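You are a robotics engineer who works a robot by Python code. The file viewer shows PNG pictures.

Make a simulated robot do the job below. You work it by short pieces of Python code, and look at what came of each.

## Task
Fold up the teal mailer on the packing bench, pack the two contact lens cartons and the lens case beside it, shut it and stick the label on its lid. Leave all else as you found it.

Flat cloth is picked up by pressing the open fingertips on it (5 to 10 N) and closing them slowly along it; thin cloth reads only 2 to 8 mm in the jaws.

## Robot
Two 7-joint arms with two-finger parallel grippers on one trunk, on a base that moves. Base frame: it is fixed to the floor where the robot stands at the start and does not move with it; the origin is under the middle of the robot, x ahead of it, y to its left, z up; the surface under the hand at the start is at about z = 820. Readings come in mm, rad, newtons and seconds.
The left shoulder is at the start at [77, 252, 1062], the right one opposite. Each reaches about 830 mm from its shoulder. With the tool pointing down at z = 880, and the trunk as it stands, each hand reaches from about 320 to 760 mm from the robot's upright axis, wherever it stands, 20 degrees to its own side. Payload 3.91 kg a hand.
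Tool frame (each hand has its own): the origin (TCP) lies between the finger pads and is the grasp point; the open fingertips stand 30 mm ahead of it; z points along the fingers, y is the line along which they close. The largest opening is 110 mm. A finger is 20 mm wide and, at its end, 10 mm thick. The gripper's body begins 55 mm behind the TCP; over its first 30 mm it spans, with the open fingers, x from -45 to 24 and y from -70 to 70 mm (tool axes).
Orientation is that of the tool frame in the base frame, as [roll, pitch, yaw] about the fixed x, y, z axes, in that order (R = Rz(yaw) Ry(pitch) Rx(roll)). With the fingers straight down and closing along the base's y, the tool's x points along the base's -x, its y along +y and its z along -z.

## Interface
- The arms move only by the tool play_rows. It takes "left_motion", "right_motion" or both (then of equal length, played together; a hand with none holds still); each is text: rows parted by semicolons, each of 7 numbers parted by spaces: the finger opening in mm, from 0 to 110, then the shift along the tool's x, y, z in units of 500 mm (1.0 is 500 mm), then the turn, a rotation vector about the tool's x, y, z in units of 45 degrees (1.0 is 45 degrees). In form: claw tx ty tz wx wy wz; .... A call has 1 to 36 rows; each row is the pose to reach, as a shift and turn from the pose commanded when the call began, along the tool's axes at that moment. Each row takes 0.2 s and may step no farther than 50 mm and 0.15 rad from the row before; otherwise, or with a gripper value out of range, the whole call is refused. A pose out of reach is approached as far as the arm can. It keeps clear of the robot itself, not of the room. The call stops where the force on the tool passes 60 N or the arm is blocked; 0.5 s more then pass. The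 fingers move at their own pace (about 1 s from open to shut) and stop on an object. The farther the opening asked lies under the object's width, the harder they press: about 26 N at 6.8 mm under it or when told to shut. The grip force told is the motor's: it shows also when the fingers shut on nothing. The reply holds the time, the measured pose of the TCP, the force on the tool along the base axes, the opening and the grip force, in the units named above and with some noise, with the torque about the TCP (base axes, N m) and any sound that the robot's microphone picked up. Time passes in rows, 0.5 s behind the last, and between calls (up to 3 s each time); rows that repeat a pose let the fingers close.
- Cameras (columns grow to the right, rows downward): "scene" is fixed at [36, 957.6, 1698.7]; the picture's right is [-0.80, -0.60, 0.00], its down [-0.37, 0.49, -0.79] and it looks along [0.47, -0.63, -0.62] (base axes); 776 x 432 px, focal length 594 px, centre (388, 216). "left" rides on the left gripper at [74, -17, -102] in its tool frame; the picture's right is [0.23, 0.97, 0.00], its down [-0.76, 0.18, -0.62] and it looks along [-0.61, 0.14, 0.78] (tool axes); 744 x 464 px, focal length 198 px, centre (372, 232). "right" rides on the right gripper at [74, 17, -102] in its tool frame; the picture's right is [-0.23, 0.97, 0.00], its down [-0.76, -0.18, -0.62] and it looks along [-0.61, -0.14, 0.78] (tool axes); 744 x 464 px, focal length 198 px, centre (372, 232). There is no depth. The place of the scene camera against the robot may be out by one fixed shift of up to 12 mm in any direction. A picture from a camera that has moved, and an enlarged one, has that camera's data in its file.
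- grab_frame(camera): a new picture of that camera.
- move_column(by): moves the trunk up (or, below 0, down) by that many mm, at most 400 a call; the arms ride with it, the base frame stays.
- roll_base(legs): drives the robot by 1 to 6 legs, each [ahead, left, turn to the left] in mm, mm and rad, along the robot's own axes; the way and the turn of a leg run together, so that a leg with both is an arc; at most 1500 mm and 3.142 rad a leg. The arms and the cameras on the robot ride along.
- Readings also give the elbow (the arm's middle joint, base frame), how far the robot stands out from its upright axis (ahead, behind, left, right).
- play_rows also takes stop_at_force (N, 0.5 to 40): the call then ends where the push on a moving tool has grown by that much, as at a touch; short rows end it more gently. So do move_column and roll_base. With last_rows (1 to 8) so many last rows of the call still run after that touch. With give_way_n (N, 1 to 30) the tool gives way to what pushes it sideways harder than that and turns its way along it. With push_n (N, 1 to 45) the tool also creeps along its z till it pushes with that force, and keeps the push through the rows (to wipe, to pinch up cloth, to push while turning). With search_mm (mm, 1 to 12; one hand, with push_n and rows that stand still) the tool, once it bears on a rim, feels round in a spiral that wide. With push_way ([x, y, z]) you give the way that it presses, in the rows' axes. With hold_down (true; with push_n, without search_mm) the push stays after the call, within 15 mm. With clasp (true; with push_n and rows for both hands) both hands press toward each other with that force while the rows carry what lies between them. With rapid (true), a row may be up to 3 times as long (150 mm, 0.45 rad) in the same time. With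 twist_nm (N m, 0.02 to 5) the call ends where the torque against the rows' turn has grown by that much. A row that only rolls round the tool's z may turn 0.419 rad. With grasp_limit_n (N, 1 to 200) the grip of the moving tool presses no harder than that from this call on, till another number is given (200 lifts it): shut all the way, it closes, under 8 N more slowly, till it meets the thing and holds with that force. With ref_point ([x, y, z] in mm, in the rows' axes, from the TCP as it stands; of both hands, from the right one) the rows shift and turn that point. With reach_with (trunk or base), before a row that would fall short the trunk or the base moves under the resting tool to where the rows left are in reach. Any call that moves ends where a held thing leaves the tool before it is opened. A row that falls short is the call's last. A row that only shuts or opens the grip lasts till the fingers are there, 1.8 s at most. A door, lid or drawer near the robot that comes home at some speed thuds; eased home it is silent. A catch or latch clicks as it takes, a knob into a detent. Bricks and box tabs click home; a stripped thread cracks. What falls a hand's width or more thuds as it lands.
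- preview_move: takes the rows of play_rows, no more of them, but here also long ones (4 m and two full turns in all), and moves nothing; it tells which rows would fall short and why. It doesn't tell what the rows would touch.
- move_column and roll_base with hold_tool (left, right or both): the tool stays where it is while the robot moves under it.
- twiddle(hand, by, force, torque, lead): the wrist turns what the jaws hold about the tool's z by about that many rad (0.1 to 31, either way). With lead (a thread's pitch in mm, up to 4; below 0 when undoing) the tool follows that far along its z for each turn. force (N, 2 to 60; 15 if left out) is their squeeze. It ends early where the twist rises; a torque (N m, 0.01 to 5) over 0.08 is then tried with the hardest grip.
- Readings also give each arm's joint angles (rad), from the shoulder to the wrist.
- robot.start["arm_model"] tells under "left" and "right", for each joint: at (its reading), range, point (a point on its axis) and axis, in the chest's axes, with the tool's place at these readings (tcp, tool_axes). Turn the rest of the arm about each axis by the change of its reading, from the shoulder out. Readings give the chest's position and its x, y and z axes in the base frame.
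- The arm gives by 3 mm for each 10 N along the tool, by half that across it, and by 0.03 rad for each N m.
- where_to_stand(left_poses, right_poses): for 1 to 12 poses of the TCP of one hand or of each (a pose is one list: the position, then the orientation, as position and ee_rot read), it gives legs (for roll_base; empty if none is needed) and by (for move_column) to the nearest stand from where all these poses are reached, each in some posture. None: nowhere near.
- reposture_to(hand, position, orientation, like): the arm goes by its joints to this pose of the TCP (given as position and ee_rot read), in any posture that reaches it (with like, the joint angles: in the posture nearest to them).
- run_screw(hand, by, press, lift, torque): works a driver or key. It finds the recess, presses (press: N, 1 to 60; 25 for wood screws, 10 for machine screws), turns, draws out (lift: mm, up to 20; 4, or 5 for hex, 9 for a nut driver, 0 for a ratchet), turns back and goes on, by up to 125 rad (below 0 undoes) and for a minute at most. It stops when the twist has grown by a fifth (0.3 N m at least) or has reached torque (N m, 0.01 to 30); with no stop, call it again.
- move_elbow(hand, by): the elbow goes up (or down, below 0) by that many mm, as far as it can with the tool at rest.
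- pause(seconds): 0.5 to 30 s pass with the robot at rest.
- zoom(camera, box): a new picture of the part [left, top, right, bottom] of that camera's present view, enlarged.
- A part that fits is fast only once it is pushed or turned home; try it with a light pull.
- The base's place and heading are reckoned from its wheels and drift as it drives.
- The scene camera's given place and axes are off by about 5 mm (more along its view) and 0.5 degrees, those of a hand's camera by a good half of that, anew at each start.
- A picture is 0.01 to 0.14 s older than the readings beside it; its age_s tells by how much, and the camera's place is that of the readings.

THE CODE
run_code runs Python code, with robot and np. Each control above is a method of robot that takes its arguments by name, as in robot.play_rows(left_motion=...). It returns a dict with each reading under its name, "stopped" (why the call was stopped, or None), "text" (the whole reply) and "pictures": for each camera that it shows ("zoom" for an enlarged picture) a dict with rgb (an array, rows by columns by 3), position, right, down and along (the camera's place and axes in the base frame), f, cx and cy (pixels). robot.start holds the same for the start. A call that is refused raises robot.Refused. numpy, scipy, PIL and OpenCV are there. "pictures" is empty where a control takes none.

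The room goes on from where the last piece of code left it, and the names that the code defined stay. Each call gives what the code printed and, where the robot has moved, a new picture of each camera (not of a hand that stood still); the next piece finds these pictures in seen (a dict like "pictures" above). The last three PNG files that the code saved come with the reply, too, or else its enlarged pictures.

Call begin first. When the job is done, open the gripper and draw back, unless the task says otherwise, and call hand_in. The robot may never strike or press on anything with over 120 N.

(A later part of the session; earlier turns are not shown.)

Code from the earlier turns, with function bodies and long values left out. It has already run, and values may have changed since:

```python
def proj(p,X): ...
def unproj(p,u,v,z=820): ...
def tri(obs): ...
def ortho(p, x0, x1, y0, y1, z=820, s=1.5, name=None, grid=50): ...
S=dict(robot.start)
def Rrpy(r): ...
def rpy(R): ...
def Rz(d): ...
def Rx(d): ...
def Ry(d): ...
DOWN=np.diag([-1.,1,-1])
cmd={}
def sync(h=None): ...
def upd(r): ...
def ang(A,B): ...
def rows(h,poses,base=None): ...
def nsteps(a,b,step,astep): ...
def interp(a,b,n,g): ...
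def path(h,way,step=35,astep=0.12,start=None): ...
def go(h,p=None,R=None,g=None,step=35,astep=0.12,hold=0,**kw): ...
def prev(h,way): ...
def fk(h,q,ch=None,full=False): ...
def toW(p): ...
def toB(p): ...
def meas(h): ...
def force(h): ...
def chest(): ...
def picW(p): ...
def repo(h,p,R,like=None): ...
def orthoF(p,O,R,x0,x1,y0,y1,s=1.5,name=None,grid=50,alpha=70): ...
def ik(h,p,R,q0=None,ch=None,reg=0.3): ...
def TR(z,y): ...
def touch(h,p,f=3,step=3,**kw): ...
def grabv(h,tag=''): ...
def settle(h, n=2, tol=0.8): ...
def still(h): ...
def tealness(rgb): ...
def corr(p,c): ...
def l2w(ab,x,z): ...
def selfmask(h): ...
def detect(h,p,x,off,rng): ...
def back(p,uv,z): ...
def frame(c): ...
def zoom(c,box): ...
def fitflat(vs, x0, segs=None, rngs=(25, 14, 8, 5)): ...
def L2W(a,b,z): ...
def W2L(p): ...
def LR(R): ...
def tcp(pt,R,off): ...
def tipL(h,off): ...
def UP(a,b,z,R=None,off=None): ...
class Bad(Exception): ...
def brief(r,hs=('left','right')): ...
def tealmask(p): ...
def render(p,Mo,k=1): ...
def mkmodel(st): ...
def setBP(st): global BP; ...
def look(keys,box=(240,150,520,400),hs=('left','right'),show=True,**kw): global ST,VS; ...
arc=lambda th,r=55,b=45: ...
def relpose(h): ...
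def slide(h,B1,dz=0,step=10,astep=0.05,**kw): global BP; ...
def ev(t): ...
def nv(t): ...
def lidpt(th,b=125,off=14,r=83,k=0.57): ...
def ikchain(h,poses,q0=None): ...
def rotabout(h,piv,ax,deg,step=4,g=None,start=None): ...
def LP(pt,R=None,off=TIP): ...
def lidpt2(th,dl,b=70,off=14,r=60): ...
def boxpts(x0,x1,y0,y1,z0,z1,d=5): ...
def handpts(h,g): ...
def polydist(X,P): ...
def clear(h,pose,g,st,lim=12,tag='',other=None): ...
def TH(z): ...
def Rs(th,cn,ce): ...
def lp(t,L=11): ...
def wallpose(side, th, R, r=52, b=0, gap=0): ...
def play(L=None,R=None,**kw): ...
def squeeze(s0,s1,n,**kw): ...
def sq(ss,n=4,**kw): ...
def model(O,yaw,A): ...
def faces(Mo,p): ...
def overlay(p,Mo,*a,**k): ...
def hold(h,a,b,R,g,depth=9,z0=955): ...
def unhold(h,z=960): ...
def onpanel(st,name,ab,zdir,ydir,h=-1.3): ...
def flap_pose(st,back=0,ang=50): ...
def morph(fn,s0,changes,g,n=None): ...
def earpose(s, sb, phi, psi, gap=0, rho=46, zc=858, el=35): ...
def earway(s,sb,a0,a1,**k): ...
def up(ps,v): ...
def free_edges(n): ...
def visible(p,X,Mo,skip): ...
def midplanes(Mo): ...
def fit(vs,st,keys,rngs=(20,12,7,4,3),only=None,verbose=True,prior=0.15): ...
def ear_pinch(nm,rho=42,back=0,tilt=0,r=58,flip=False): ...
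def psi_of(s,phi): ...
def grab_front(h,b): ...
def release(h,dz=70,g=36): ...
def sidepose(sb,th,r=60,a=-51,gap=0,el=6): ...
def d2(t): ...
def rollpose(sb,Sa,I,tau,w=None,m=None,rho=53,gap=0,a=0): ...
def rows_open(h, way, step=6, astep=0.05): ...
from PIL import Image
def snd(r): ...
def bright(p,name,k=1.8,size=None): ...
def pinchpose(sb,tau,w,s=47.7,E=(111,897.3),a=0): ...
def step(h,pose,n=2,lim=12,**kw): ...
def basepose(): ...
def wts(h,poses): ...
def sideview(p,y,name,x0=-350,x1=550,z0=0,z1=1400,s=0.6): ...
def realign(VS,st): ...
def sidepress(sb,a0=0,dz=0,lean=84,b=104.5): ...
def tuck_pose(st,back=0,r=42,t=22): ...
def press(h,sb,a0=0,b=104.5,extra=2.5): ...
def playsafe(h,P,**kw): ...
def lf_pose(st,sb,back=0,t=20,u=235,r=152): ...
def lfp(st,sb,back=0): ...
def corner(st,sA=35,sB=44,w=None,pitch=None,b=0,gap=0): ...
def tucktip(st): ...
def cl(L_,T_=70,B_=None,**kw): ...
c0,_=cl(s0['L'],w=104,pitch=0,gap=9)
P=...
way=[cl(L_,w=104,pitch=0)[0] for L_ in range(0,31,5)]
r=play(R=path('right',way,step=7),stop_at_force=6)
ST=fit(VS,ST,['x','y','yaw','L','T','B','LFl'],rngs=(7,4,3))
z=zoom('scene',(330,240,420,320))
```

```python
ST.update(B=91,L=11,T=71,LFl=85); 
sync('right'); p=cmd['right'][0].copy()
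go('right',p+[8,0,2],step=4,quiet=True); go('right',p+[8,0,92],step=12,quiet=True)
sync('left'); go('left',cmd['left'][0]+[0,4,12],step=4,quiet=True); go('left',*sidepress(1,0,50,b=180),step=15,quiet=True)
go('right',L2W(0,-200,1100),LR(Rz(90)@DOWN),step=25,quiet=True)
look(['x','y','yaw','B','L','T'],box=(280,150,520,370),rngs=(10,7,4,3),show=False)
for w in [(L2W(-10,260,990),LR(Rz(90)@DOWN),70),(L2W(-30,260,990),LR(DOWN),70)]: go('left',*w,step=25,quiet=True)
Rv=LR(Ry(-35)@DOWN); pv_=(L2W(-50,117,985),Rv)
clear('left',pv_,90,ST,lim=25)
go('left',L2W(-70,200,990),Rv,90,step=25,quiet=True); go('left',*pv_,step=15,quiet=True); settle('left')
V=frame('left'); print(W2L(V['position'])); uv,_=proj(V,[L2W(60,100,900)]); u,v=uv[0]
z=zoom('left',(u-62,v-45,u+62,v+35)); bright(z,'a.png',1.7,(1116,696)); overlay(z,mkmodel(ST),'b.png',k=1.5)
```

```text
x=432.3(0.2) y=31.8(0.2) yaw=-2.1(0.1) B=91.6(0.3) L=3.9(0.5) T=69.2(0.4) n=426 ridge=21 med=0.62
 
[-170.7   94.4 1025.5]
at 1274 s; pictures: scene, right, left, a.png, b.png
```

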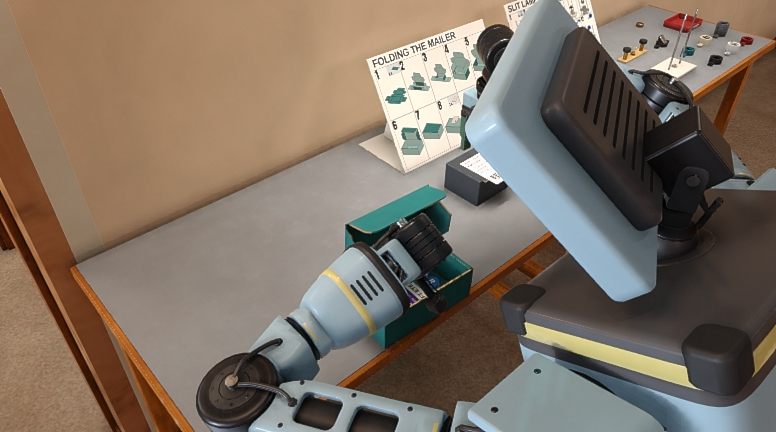

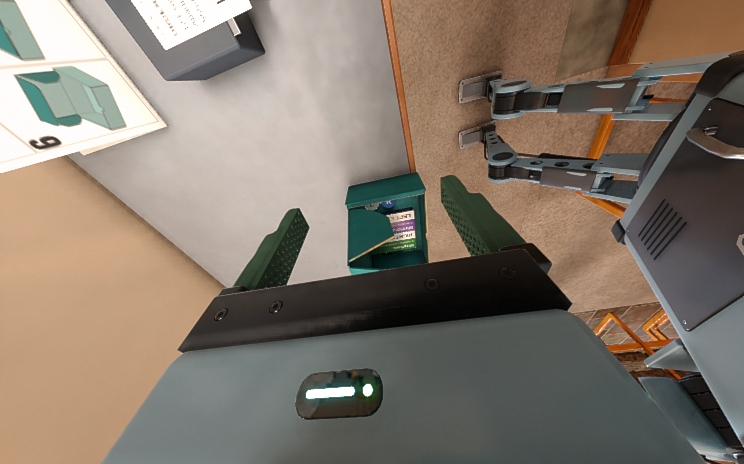

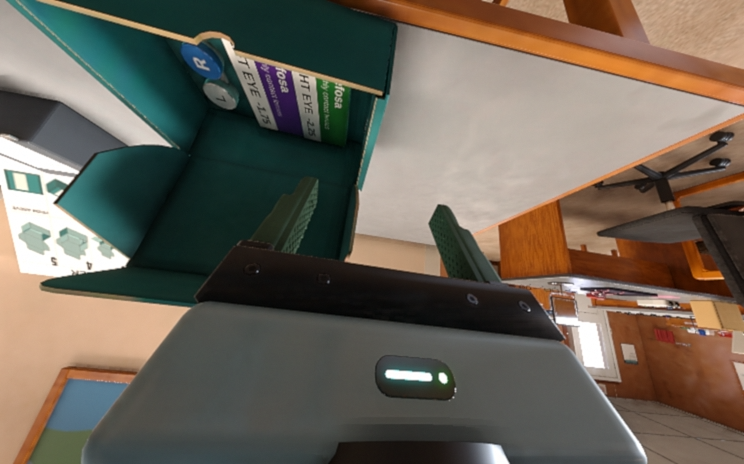

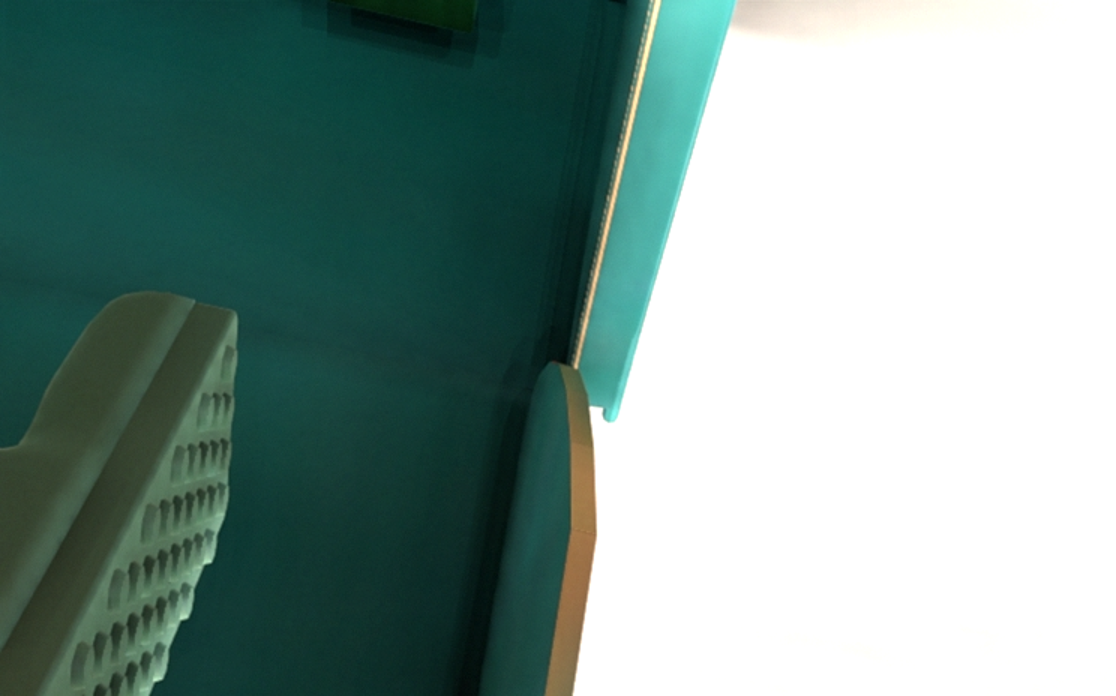

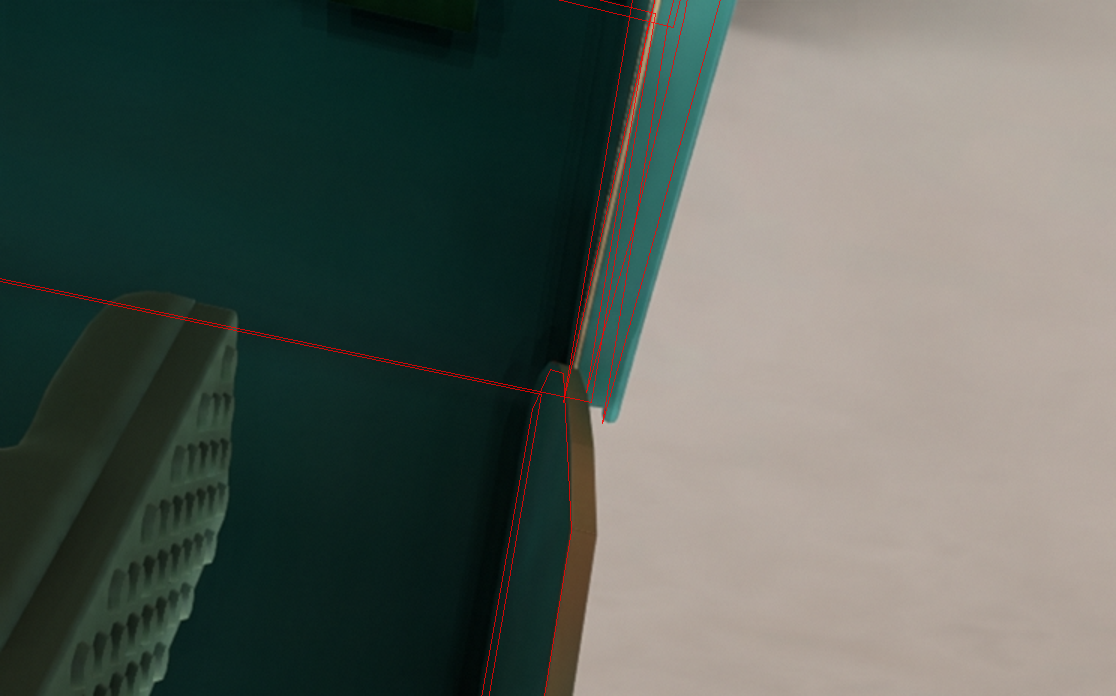

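```python
Rpush=Ry(-45)@DOWN; y0=ST['y']
def pushp(xf,y=y0,z=868): return (tcp(np.array([xf,y,z]),Rpush,(-10,0,30)),Rpush,90)
print(pushp(350)[1][:,0])
xf=ST['x']-71.3
way=[(L2W(-110,110,985),Rv,90),(pushp(xf-25)[0]+[-10,0,70],Rpush,90),pushp(xf-14)]
P=path('left',way,step=15)
for q in P[::2]: clear('left',q,90,ST,tag='p',lim=8)
play(L=P,quiet=True); settle('left')
r=go('left',*pushp(460-71.3),step=5,stop_at_force=5); print(r['stopped'])
go('left',*pushp(460-71.3-20),step=8,quiet=True); go('left',cmd['left'][0]+[-20,0,90],step=15,quiet=True)
ST.update(x=460,yaw=0); setBP(ST)
go('left',L2W(-60,120,985),LR(Ry(-35)@DOWN),step=20,quiet=True)
go('right',L2W(-30,-230,1030),LR(DOWN),90,step=25,quiet=True); go('right',L2W(-70,-190,995),LR(Ry(-35)@DOWN),step=25,quiet=True); go('right',L2W(-60,-120,985),step=15,quiet=True); settle('right'); settle('left')
look(['x','y','yaw','B','L','T','LFl','LFr'],box=(280,150,520,370),rngs=(10,7,4,3),show=False)
ims=[]
for h,sb in (('left',1),('right',-1)):
    V=dict(VS)[h]; print(W2L(V['position'])); uv,_=proj(V,[L2W(60,100*sb,905)]); u,v=uv[0]
    z=zoom(h,(u-62,v-40,u+62,v+40)); bright(z,'a.png' if sb>0 else 'b.png',1.7,(1116,696))
```

```text
[-0.7  0.  -0.7]
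p 
p 
p 
p 
p 
p 
p 
p 
p 
p 
t=1282 stop=None
  left p=[362.   30.3 881.6] F=[-0.6 -0.   0.4] open=89.8 gf=0.1 dp=[ 1.6 -1.5 -0.5] da=0.2
None
x=462.0(0.2) y=34.0(0.1) yaw=-0.1(0.1) B=93.5(0.6) L=0.6(1.0) T=69.5(0.5) LFl=83.5(1.1) LFr=86.4(0.3) n=312 ridge=75 med=0.37
[-182.9   95.  1026.6]
[-181.7 -103.7 1023.2]
at 1296 s; pictures: scene, right, left, a.png, b.png
```

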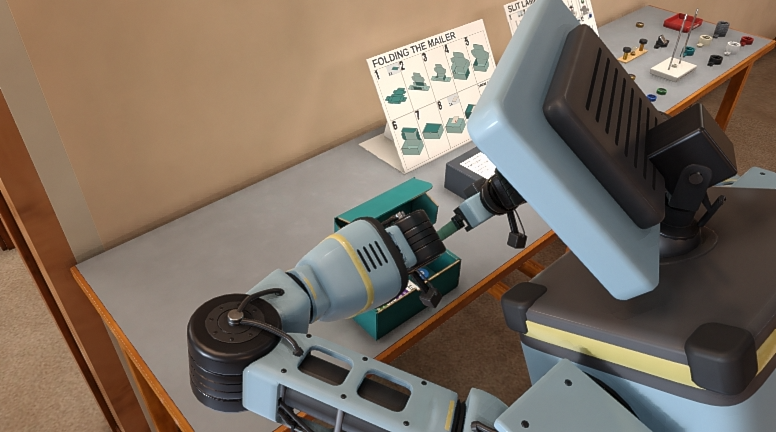

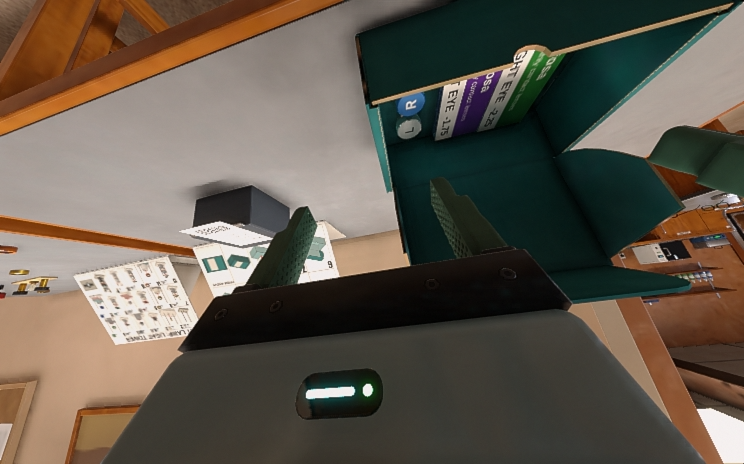

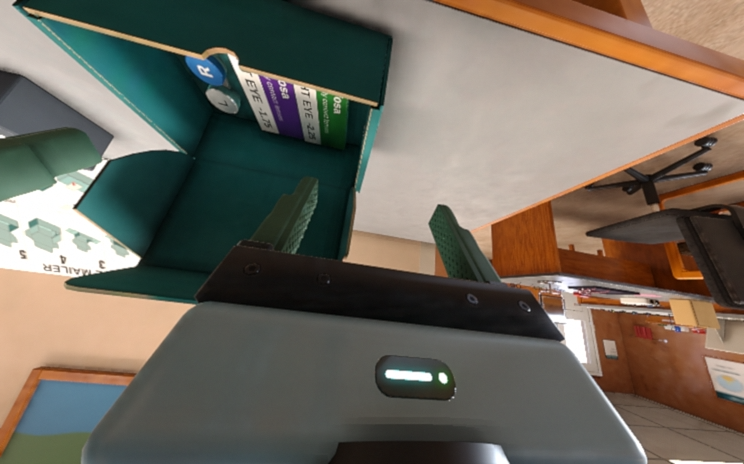

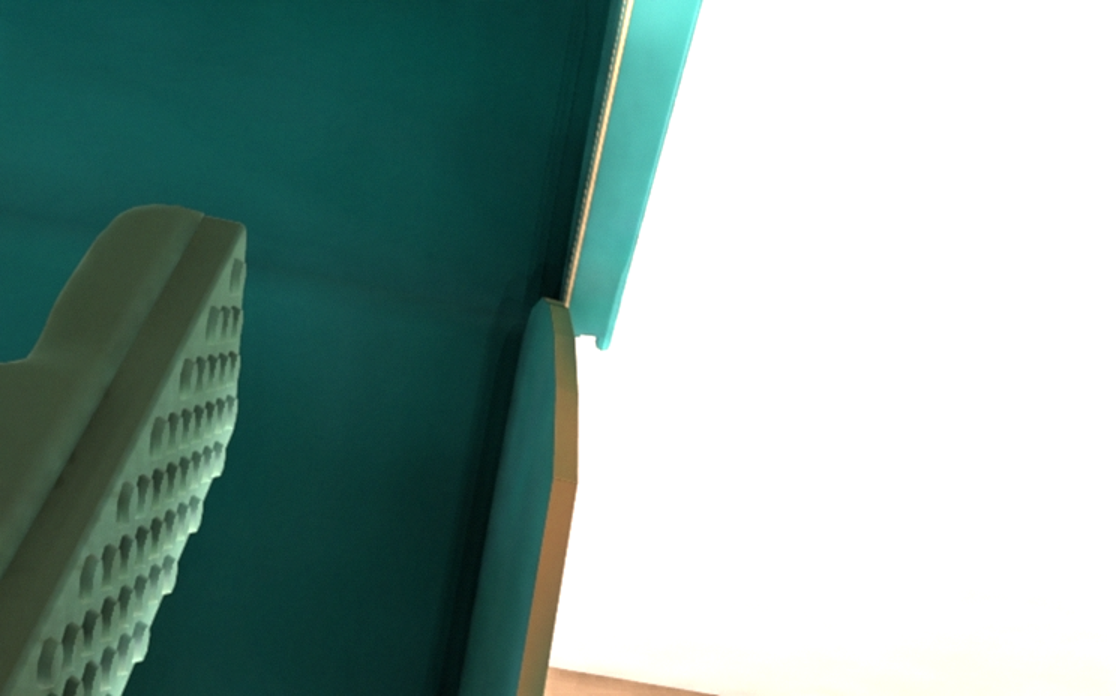

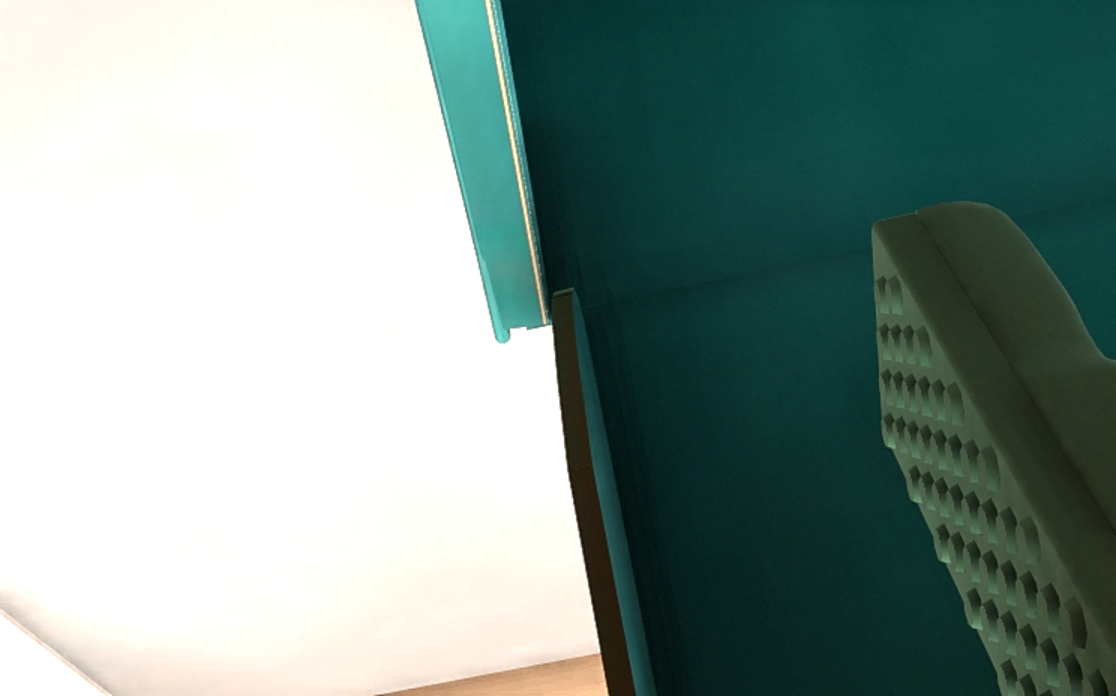

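```python
ST.update(B=91,L=3.2,LFl=84.5,LFr=87); ST=fit(VS,ST,['x','y','yaw','L','T'],rngs=(4,3)); setBP(ST)
def lfp2(st,sb,back=0): return lf_pose(st,sb,back,t=13,u=229,r=159)
for T in (85,110,134): clear('left',lfp2({**ST,'LFl':T},1),5,{**ST,'LFl':T},lim=15,tag=str(T),other=(*sidepress(-1,-8,b=100),70))
pa=sidepress(-1,-8,45,b=150)
for w in [(L2W(-70,-200,995),LR(Ry(-35)@DOWN),70),(L2W(-40,-250,1000),LR(DOWN),70),(L2W(-30,-250,1000),LR(Rz(-90)@DOWN),70),(pa[0],pa[1],70)]:
    go('right',*w,step=25,quiet=True)
go('right',*sidepress(-1,-14,8,b=100),step=10,quiet=True); settle('right')
press('right',-1,-14,b=100,extra=6)
s0=dict(ST)
P=path('left',[(*lfp2(s0,1,60),24)],step=15)
for q in P[::2]: clear('left',q,24,ST,tag='p',lim=12)
print(meas('right')[0]-190*meas('right')[1][:,2])
```

```text
x=462.0(0.2) y=33.9(0.1) yaw=-0.2(0.1) L=4.5(0.1) T=67.9(0.3) n=302 ridge=76 med=0.48
85 tip-LFl 1; finger-LFl 1
110 tip-LFl 1; finger-LFl 1; cam-F 10
134 tip-L 12; tip-LFl 1; finger-LFl 1; body-T 15; cam-F 0; cam-OTHER.tip 24
t=1310 stop=TOUCH stopped in row 5 (right hand): t
  right p=[447.8 -95.3 910.9] F=[-0.  -0.8  0.5] open=69.9 gf=0.0 dp=[ 0.3 -0.5 -0.1] da=0.4
touch True [ -13.5 -100.5  897.7]
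[-1.6 -0.  10.6] [0.33, 0.06, 0.04]
p 
p 
p 
p 
[ 444.2 -284.6  927.9]
at 1311 s; pictures: scene, right
```

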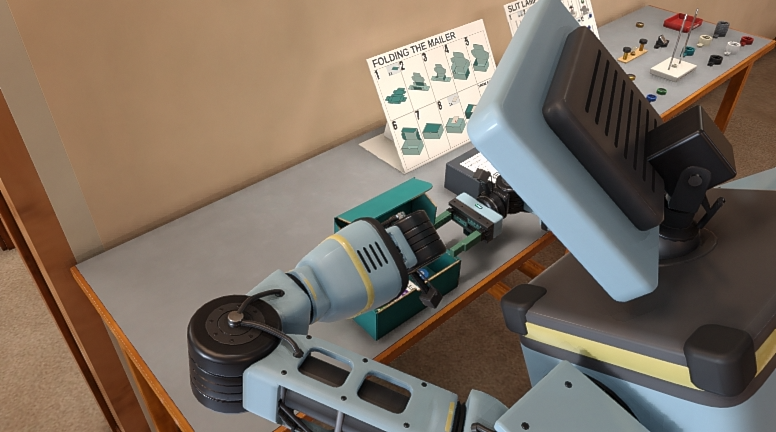

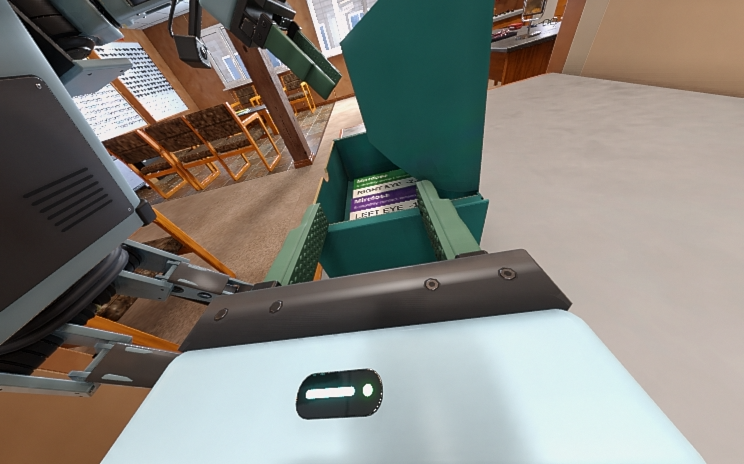

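```python
for L_,t,u,r_ in [(-4,14,230,157),(-4,16,230,158),(-6,14,230,157),(-2,17,230,159),(0,19,228,160)]:
    for T in (120,133):
        s=dict(ST,B=89,L=L_,LFl=T)
        clear('left',lf_pose(s,1,0,t,u,r_),5,s,lim=15,tag=str((L_,t,u,r_,T)),other=(*meas('right'),70))
s=dict(ST,B=89,L=-4)
ikchain('left',[lf_pose(dict(s,LFl=T),1,0,16,230,158) for T in (85,110,125,133)],[1.04,0.2,-0.78,2.04,-0.3,-1.46,0.79]); print(S['left_joint angles'])
```

```text
(-4, 14, 230, 157, 120) tip-LFl 1; finger-LFl 1
(-4, 14, 230, 157, 133) tip-L 12; tip-LFl 1; finger-LFl 1; body-T 13
(-4, 16, 230, 158, 120) tip-LFl 1; finger-LFl 1
(-4, 16, 230, 158, 133) tip-L 12; tip-LFl 1; finger-LFl 1; body-T 11
(-6, 14, 230, 157, 120) tip-LFl 1; finger-LFl 1
(-6, 14, 230, 157, 133) tip-L 12; tip-LFl 1; finger-LFl 1; body-T 13
(-2, 17, 230, 159, 120) tip-LFl 1; finger-LFl 1
(-2, 17, 230, 159, 133) tip-L 13; tip-LFl 1; finger-LFl 1; body-T 11
(0, 19, 228, 160, 120) tip-LFl 1; finger-LFl 1
(0, 19, 228, 160, 133) tip-L 14; tip-LFl 1; finger-LFl 1; body-T 11; cam-OTHER.tip 24
[1.05, 0.27, -0.74, 2.05, -0.15, -1.36, 0.74] err 0.0 elbow [158.  367.2 887.2] wrist [ 303.5  153.1 1055.2]
[1.13, 0.01, -0.86, 1.81, -0.59, -1.69, 0.93] err 0.0 elbow [182.4 278.2 897.7] wrist [ 316.6   48.4 1054. ]
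[1.21, -0.14, -0.88, 1.55, -0.75, -1.84, 1.05] err 0.0 elbow [197.2 228.8 920.8] wrist [ 345.6   -8.1 1051.4]
[1.26, -0.22, -0.87, 1.37, -0.81, -1.91, 1.13] err 0.0 elbow [204.4 203.  938.2] wrist [ 366.8  -34.7 1049.6]
[2.171, 0.579, -1.745, 2.142, 1.004, -1.424, 1.62]
at 1311 s; pictures: none, as the robot has not moved
```

```python
def lfp2(st,sb,back=0): return lf_pose(st,sb,back,t=15,u=230,r=158)
def refold(h,sb,key,Tmax):
    global ST
    s0=dict(ST); oh='left' if h=='right' else 'right'
    go(h,*lfp2(s0,sb,55),g=24,step=15,quiet=True); settle(h)
    go(h,*lfp2(s0,sb,0),step=10,quiet=True); settle(h)
    go(h,g=5,hold=3,quiet=True); print(S[h+'_opening'],force(h))
    P,s2=morph(lambda s:lfp2(s,sb),s0,[{key:s0[key]+4,'B':89,'L':-3},{key:Tmax}],5)
    for q in P[::3]: clear(h,q,5,{**s2,'LFl':90,'LFr':90},lim=8,tag='',other=(*meas(oh),70)) if False else None
    r=playsafe(h,P,stop_at_force=7); print(r['stopped'],force(h),force(oh))
    if r['stopped']: return
    ST.update({key:Tmax-2,'B':89,'L':-3}); look(['L',key],box=(260,140,520,370),rngs=(7,4,3),show=False)
    P,s3=morph(lambda s:lfp2(s,sb),s2,[{key:112}],10); P2,s3=morph(lambda s:lfp2(s,sb),s3,[{key:92}],24)
    r=playsafe(h,P+P2,stop_at_force=7)
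    go(h,*lfp2(s3,sb,62),step=12,quiet=True)
    go(h,L2W(-60,118*sb,985),LR(Ry(-35)@DOWN),90,step=15,quiet=True); settle(h)
    ST.update({key:91,'L':1}); look(['x','y','yaw','L',key],box=(260,140,520,370),rngs=(7,4,3),show=False)
    V=dict(VS)[h]; print(W2L(V['position'])); uv,_=proj(V,[L2W(60,100*sb,905)]); u,v=uv[0]
    z=zoom(h,(u-62,v-40,u+62,v+40)); bright(z,'a.png',1.7,(1116,696))
for T,B_,L_ in [(84.5,91,4.5),(88.5,89,-3),(100,89,-3),(115,89,-3),(133,89,-3)]:
    s=dict(ST,B=B_,L=L_,LFl=T); clear('left',lfp2(s,1),5,s,lim=12,tag=str(T),other=(*meas('right'),70))
refold('left',1,'LFl',133)
```

```text
84.5 tip-LFl 1; finger-LFl 1
88.5 tip-LFl 1; finger-LFl 1
100 tip-LFl 1; finger-LFl 1
115 tip-LFl 1; finger-LFl 1
133 tip-LFl 1; finger-LFl 1
4.3 [-0.3  0.1  0.3]
t=1322 stop=None
  left p=[495.1  90.4 986.1] F=[-1.1  2.2  0.6] open=4.6 gf=1.3 dp=[0.9 1.  1. ] da=0.4
None [-1.1  2.2  0.6] [-0.9 -1.5 10.9]
L=1.0(0.1) LFl=131.6(0.9) n=176 ridge=15 med=0.84
t=1326 stop=None
  left p=[479.5 130.  987.1] F=[ 0.9  0.4 -0.2] open=23.4 gf=0.2 dp=[1.2 1.  0.9] da=0.2
x=463.5(0.2) y=34.8(0.1) yaw=-0.9(0.1) L=3.3(0.1) LFl=90.6(0.3) n=329 ridge=39 med=0.56
[-182.2   91.5 1025.7]
at 1331 s; pictures: scene, left, a.png
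```

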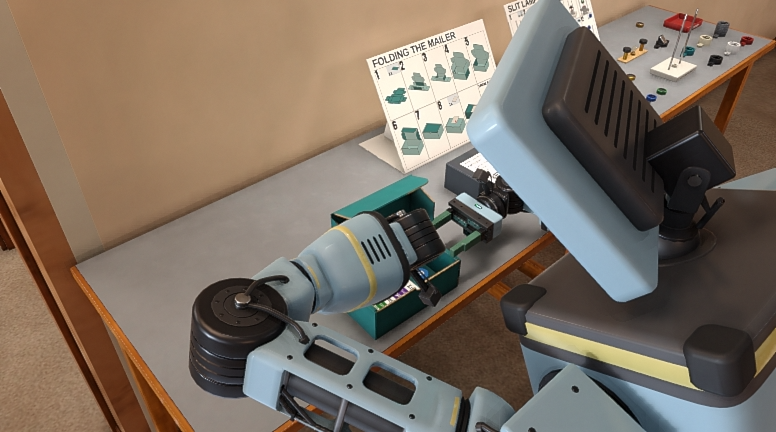

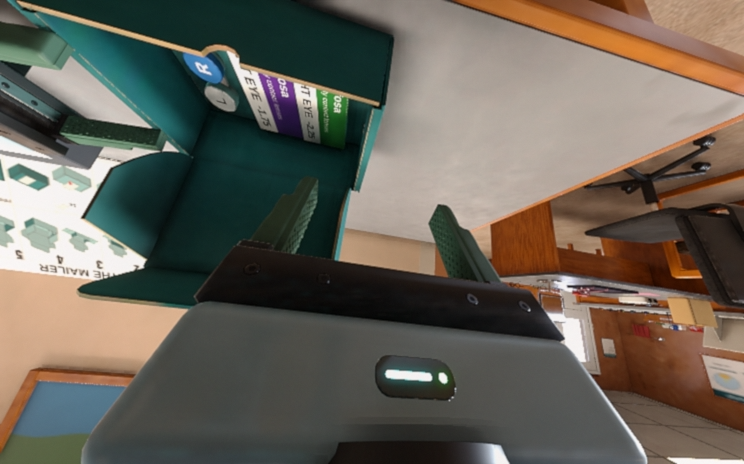

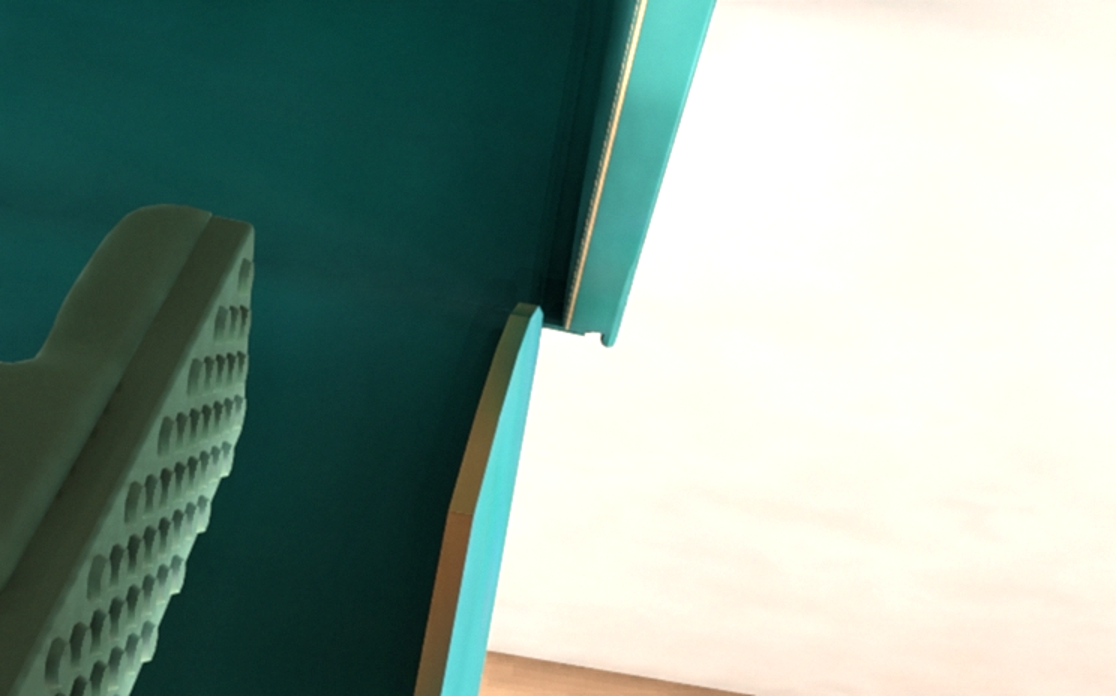

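```python
ST['LFl']=94
pa=sidepress(1,15,45,b=150)
for w in [(L2W(-70,200,995),LR(Ry(-35)@DOWN),50),(L2W(-30,260,990),LR(DOWN),50),(L2W(-20,260,990),LR(Rz(90)@DOWN),50),(pa[0],pa[1],50)]:
    go('left',*w,step=25,quiet=True)
sync('right'); go('right',cmd['right'][0]+[0,-3,14],step=4,quiet=True); go('right',*sidepress(-1,-20,50,b=165),step=15,quiet=True)
for w in [(L2W(-30,-250,1000),LR(Rz(-90)@DOWN),60),(L2W(-40,-250,1000),LR(DOWN),60),(L2W(-70,-200,995),LR(Ry(-35)@DOWN),60),(L2W(-60,-120,985),LR(Ry(-35)@DOWN),60)]:
    go('right',*w,step=25,quiet=True)
go('left',*sidepress(1,15,8,b=105),step=10,quiet=True); settle('left')
look(['x','y','yaw','L','LFr'],box=(260,140,520,370),rngs=(4,3),show=False)
go('left',*sidepress(1,15,6,b=105),step=10,quiet=True); settle('left')
press('left',1,15,b=105,extra=6)
for T,B_,L_ in [(ST['LFr'],ST['B'],ST['L']),(100,89,-3),(115,89,-3),(131,89,-3)]:
    s=dict(ST,B=B_,L=L_,LFr=T); clear('right',lfp2(s,-1),5,s,lim=12,tag=str(T),other=(*meas('left'),50))
refold('right',-1,'LFr',130.5)
```

```text
x=464.7(0.2) y=31.7(0.2) yaw=1.2(0.1) L=2.7(0.1) LFr=84.1(0.9) n=347 ridge=44 med=0.57
t=1358 stop=TOUCH stopped in row 4 (left hand): th
  left p=[475.6 165.2 910.2] F=[ 0.6 -0.5  0.6] open=49.6 gf=0.1 dp=[-1.5 -0.6  0. ] da=0.5
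touch True [ 13.8 104.4 897.3]
[ 0.2 -0.2 10.1] [-0.28, 0.09, 0.01]
84.08682171331638 tip-LFr 1; finger-LFr 1
100 tip-LFr 1; finger-LFr 1
115 tip-LFr 1; finger-LFr 1
131 tip-LFr 1; finger-LFr 1
5.3 [-0.3 -0.2  0.9]
t=1369 stop=None
  right p=[495.3 -25.4 985.8] F=[-0.8 -1.5 -0.1] open=5.7 gf=0.5 dp=[-0.9 -0.1  0.6] da=0.3
None [-0.8 -1.5 -0.1] [ 0.4  0.4 11.1]
L=1.6(0.1) LFr=142.8(6.7) n=181 ridge=3 med=0.96
t=1372 stop=None
  right p=[482.6 -61.5 987.8] F=[ 0.1 -0.8 -0.2] open=24.1 gf=0.2 dp=[0.1 1.6 1.6] da=0.2
x=467.1(0.2) y=32.2(0.2) yaw=2.7(0.1) L=2.9(0.1) LFr=94.4(0.6) n=388 ridge=49 med=0.67
[-183.2  -92.8 1024.6]
at 1377 s; pictures: scene, right, left, a.png
```

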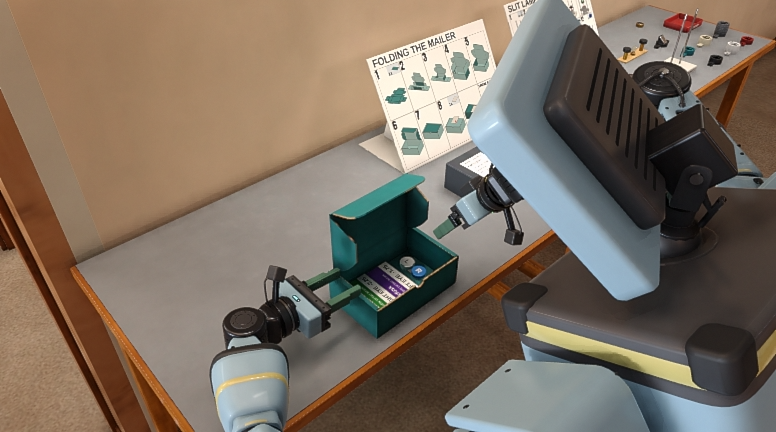

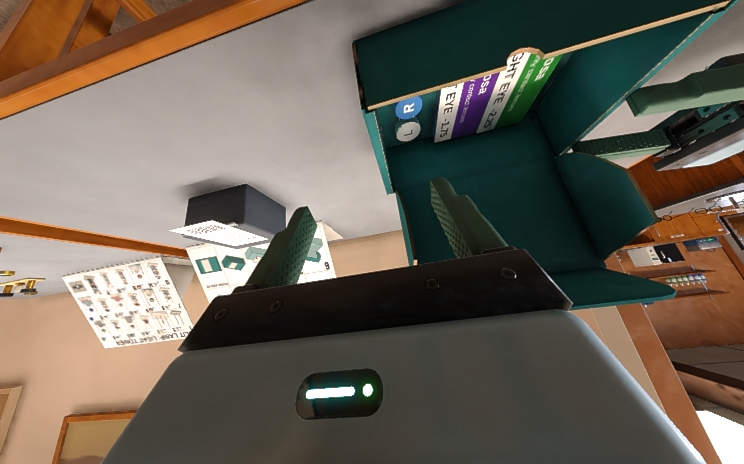

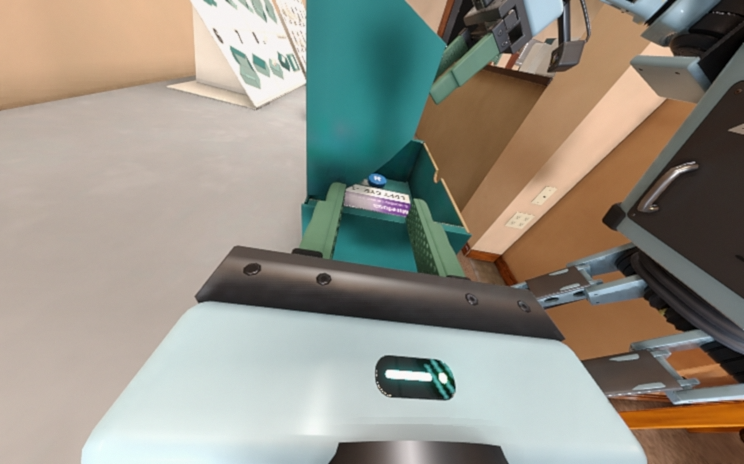

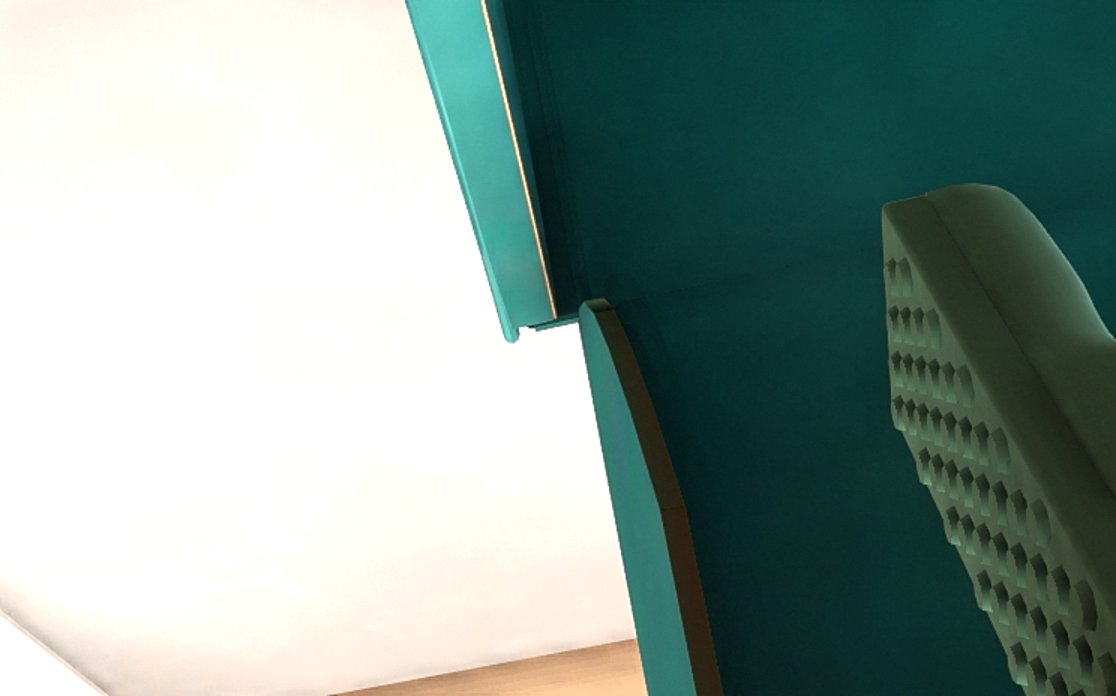

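```python
ST['LFr']=96
go('right',L2W(-85,-20,985),LR(Ry(-12)@DOWN),100,step=20,quiet=True); settle('right')
look(['x','y','yaw','F','B','L','T'],box=(260,140,520,370),rngs=(4,3),show=False)
orthoF(VS[1][1],L2W(0,0,840.6),Rz(ST['yaw']),-80,80,-115,115,s=4,name='d.png',grid=10,alpha=50)
s0=dict(ST); B0=s0['B']
def cl(L_,T_=69,B_=91.5,**kw):
    s=dict(s0,L=L_,T=T_,B=B_); return corner(s,**kw),s
c0,_=cl(s0['L']+B0-91.5,w=104,pitch=0,gap=9)
for w in [(L2W(-100,-120,1030),LR(DOWN),104),(L2W(-30,-200,1060),LR(Rz(45)@DOWN),104),(L2W(10,-170,1105),LR(Rz(90)@DOWN),104),(c0[0]+[0,0,80],c0[1],104)]:
    P=path('right',[w],step=25)
    for q in P[::3]+P[-1:]: clear('right',q,104,ST,lim=12,tag='p')
    play(R=P,quiet=True)
settle('right')
r=go('right',c0[0],c0[1],step=12,stop_at_force=4,quiet=True); print(r['stopped']); assert not r['stopped']; settle('right')
print(force('left'))
way=[cl(L_,w=104,pitch=0)[0] for L_ in range(5,31,5)]
r=play(R=path('right',way,step=7),stop_at_force=4.5)
print(r['stopped'],force('left'),force('right'))
ST.update(L=30,B=91.5)
look(['B','L'],box=(280,150,520,370),rngs=(7,4,3),show=False)
overlay(VS[0][1],mkmodel(ST),'a.png',k=1.5); overlay(VS[2][1],mkmodel(ST),'b.png',k=1.5); Image.open('d.png').save('c.png')
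```

```text
x=468.3(0.2) y=31.9(0.2) yaw=2.6(0.1) F=89.7(0.3) B=90.9(0.4) L=-0.1(0.6) T=70.2(0.5) n=349 ridge=30 med=0.61
p 
p 
p 
p 
p 
p 
p 
p 
p 
p 
p 
p 
p 
p 
p 
None
[ 0.7  0.6 10.5]
t=1397 stop=None
  right p=[ 432.7   29.3 1012.6] F=[1.9 0.2 1.9] open=104.0 gf=0.6 dp=[-0.5 -1.1  0.3] da=0.7
None [0.2 0.2 9.5] [1.9 0.2 1.9]
B=95.2(0.1) L=24.7(0.2) n=296 ridge=24 med=0.71
at 1398 s; pictures: scene, right, a.png, b.png, c.png
```

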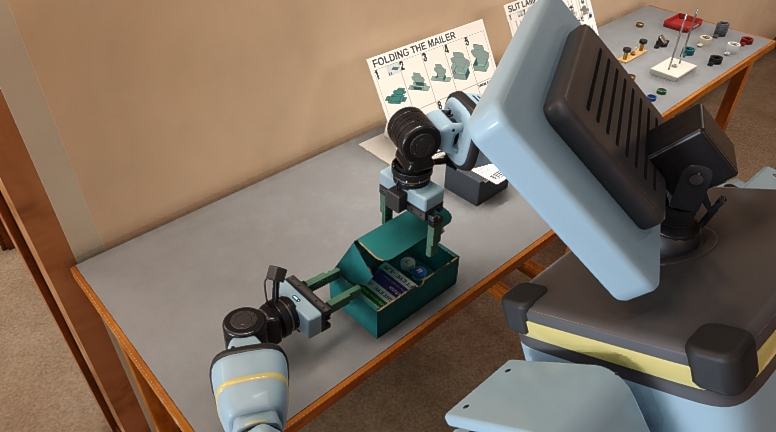

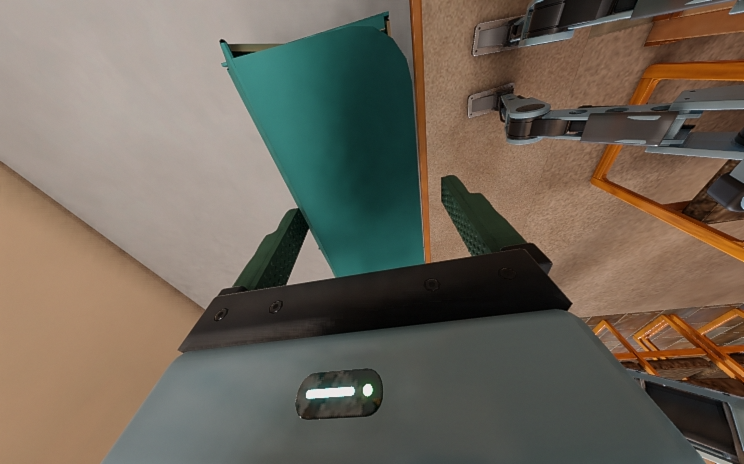

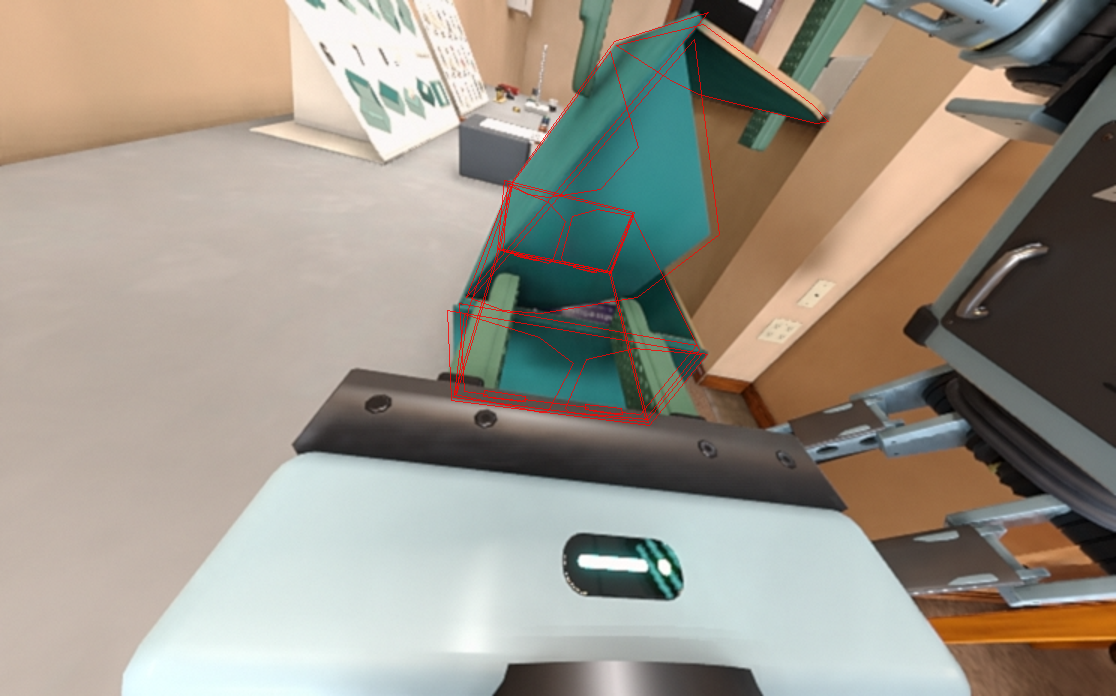

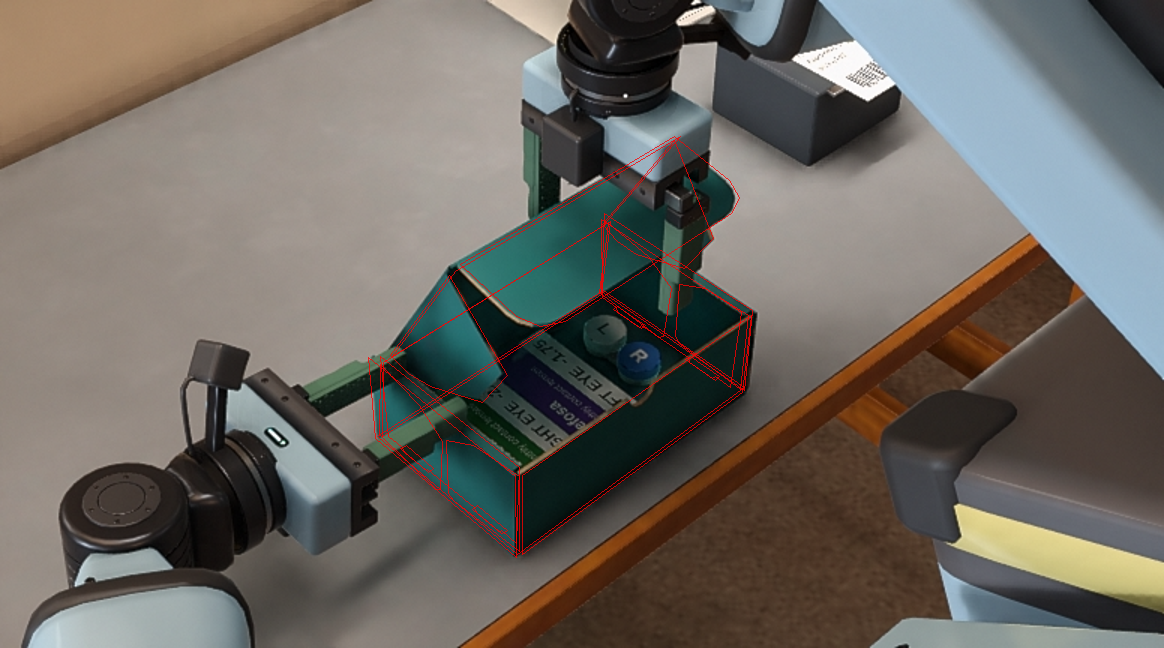

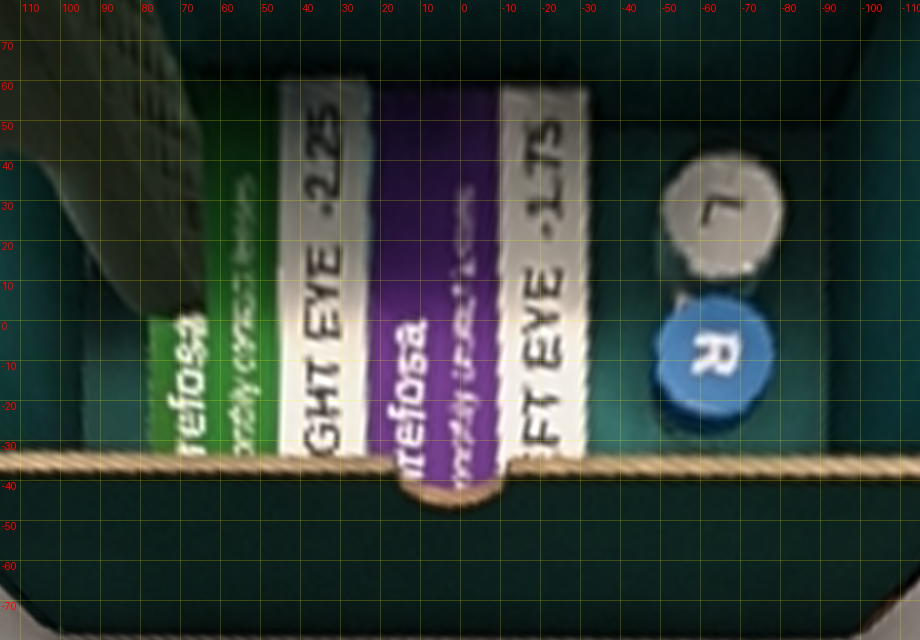

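```python
ST.update(B=91.5,L=29,LFl=97,LFr=96); ST=fit(VS,ST,['x','y','yaw','L','T'],rngs=(7,4,3)); setBP(ST); s0=dict(ST)
way=[cl(L_,w=104,pitch=0)[0] for L_ in (32,36,40,44,48)]
r=play(R=path('right',way,step=7),stop_at_force=4.5)
print(r['stopped'],force('left'),force('right'))
ST.update(L=48)
look(['x','y','yaw','L','T'],box=(280,170,500,370),rngs=(7,4,3))
```

```text
x=465.8(0.2) y=32.8(0.3) yaw=1.3(0.1) L=28.9(0.1) T=69.5(0.3) n=409 ridge=12 med=0.92
t=1400 stop=None
  right p=[406.9  28.9 993.3] F=[1.6 0.2 1.6] open=104.4 gf=0.9 dp=[ 0.1 -2.5  0.8] da=0.4
None [-0.5  1.  10.2] [1.6 0.2 1.6]
x=465.1(0.2) y=31.9(0.2) yaw=1.6(0.1) L=47.8(0.1) T=69.3(0.3) n=294 ridge=7 med=0.75
at 1400 s; pictures: scene, right, a.png, b.png, c.png
```

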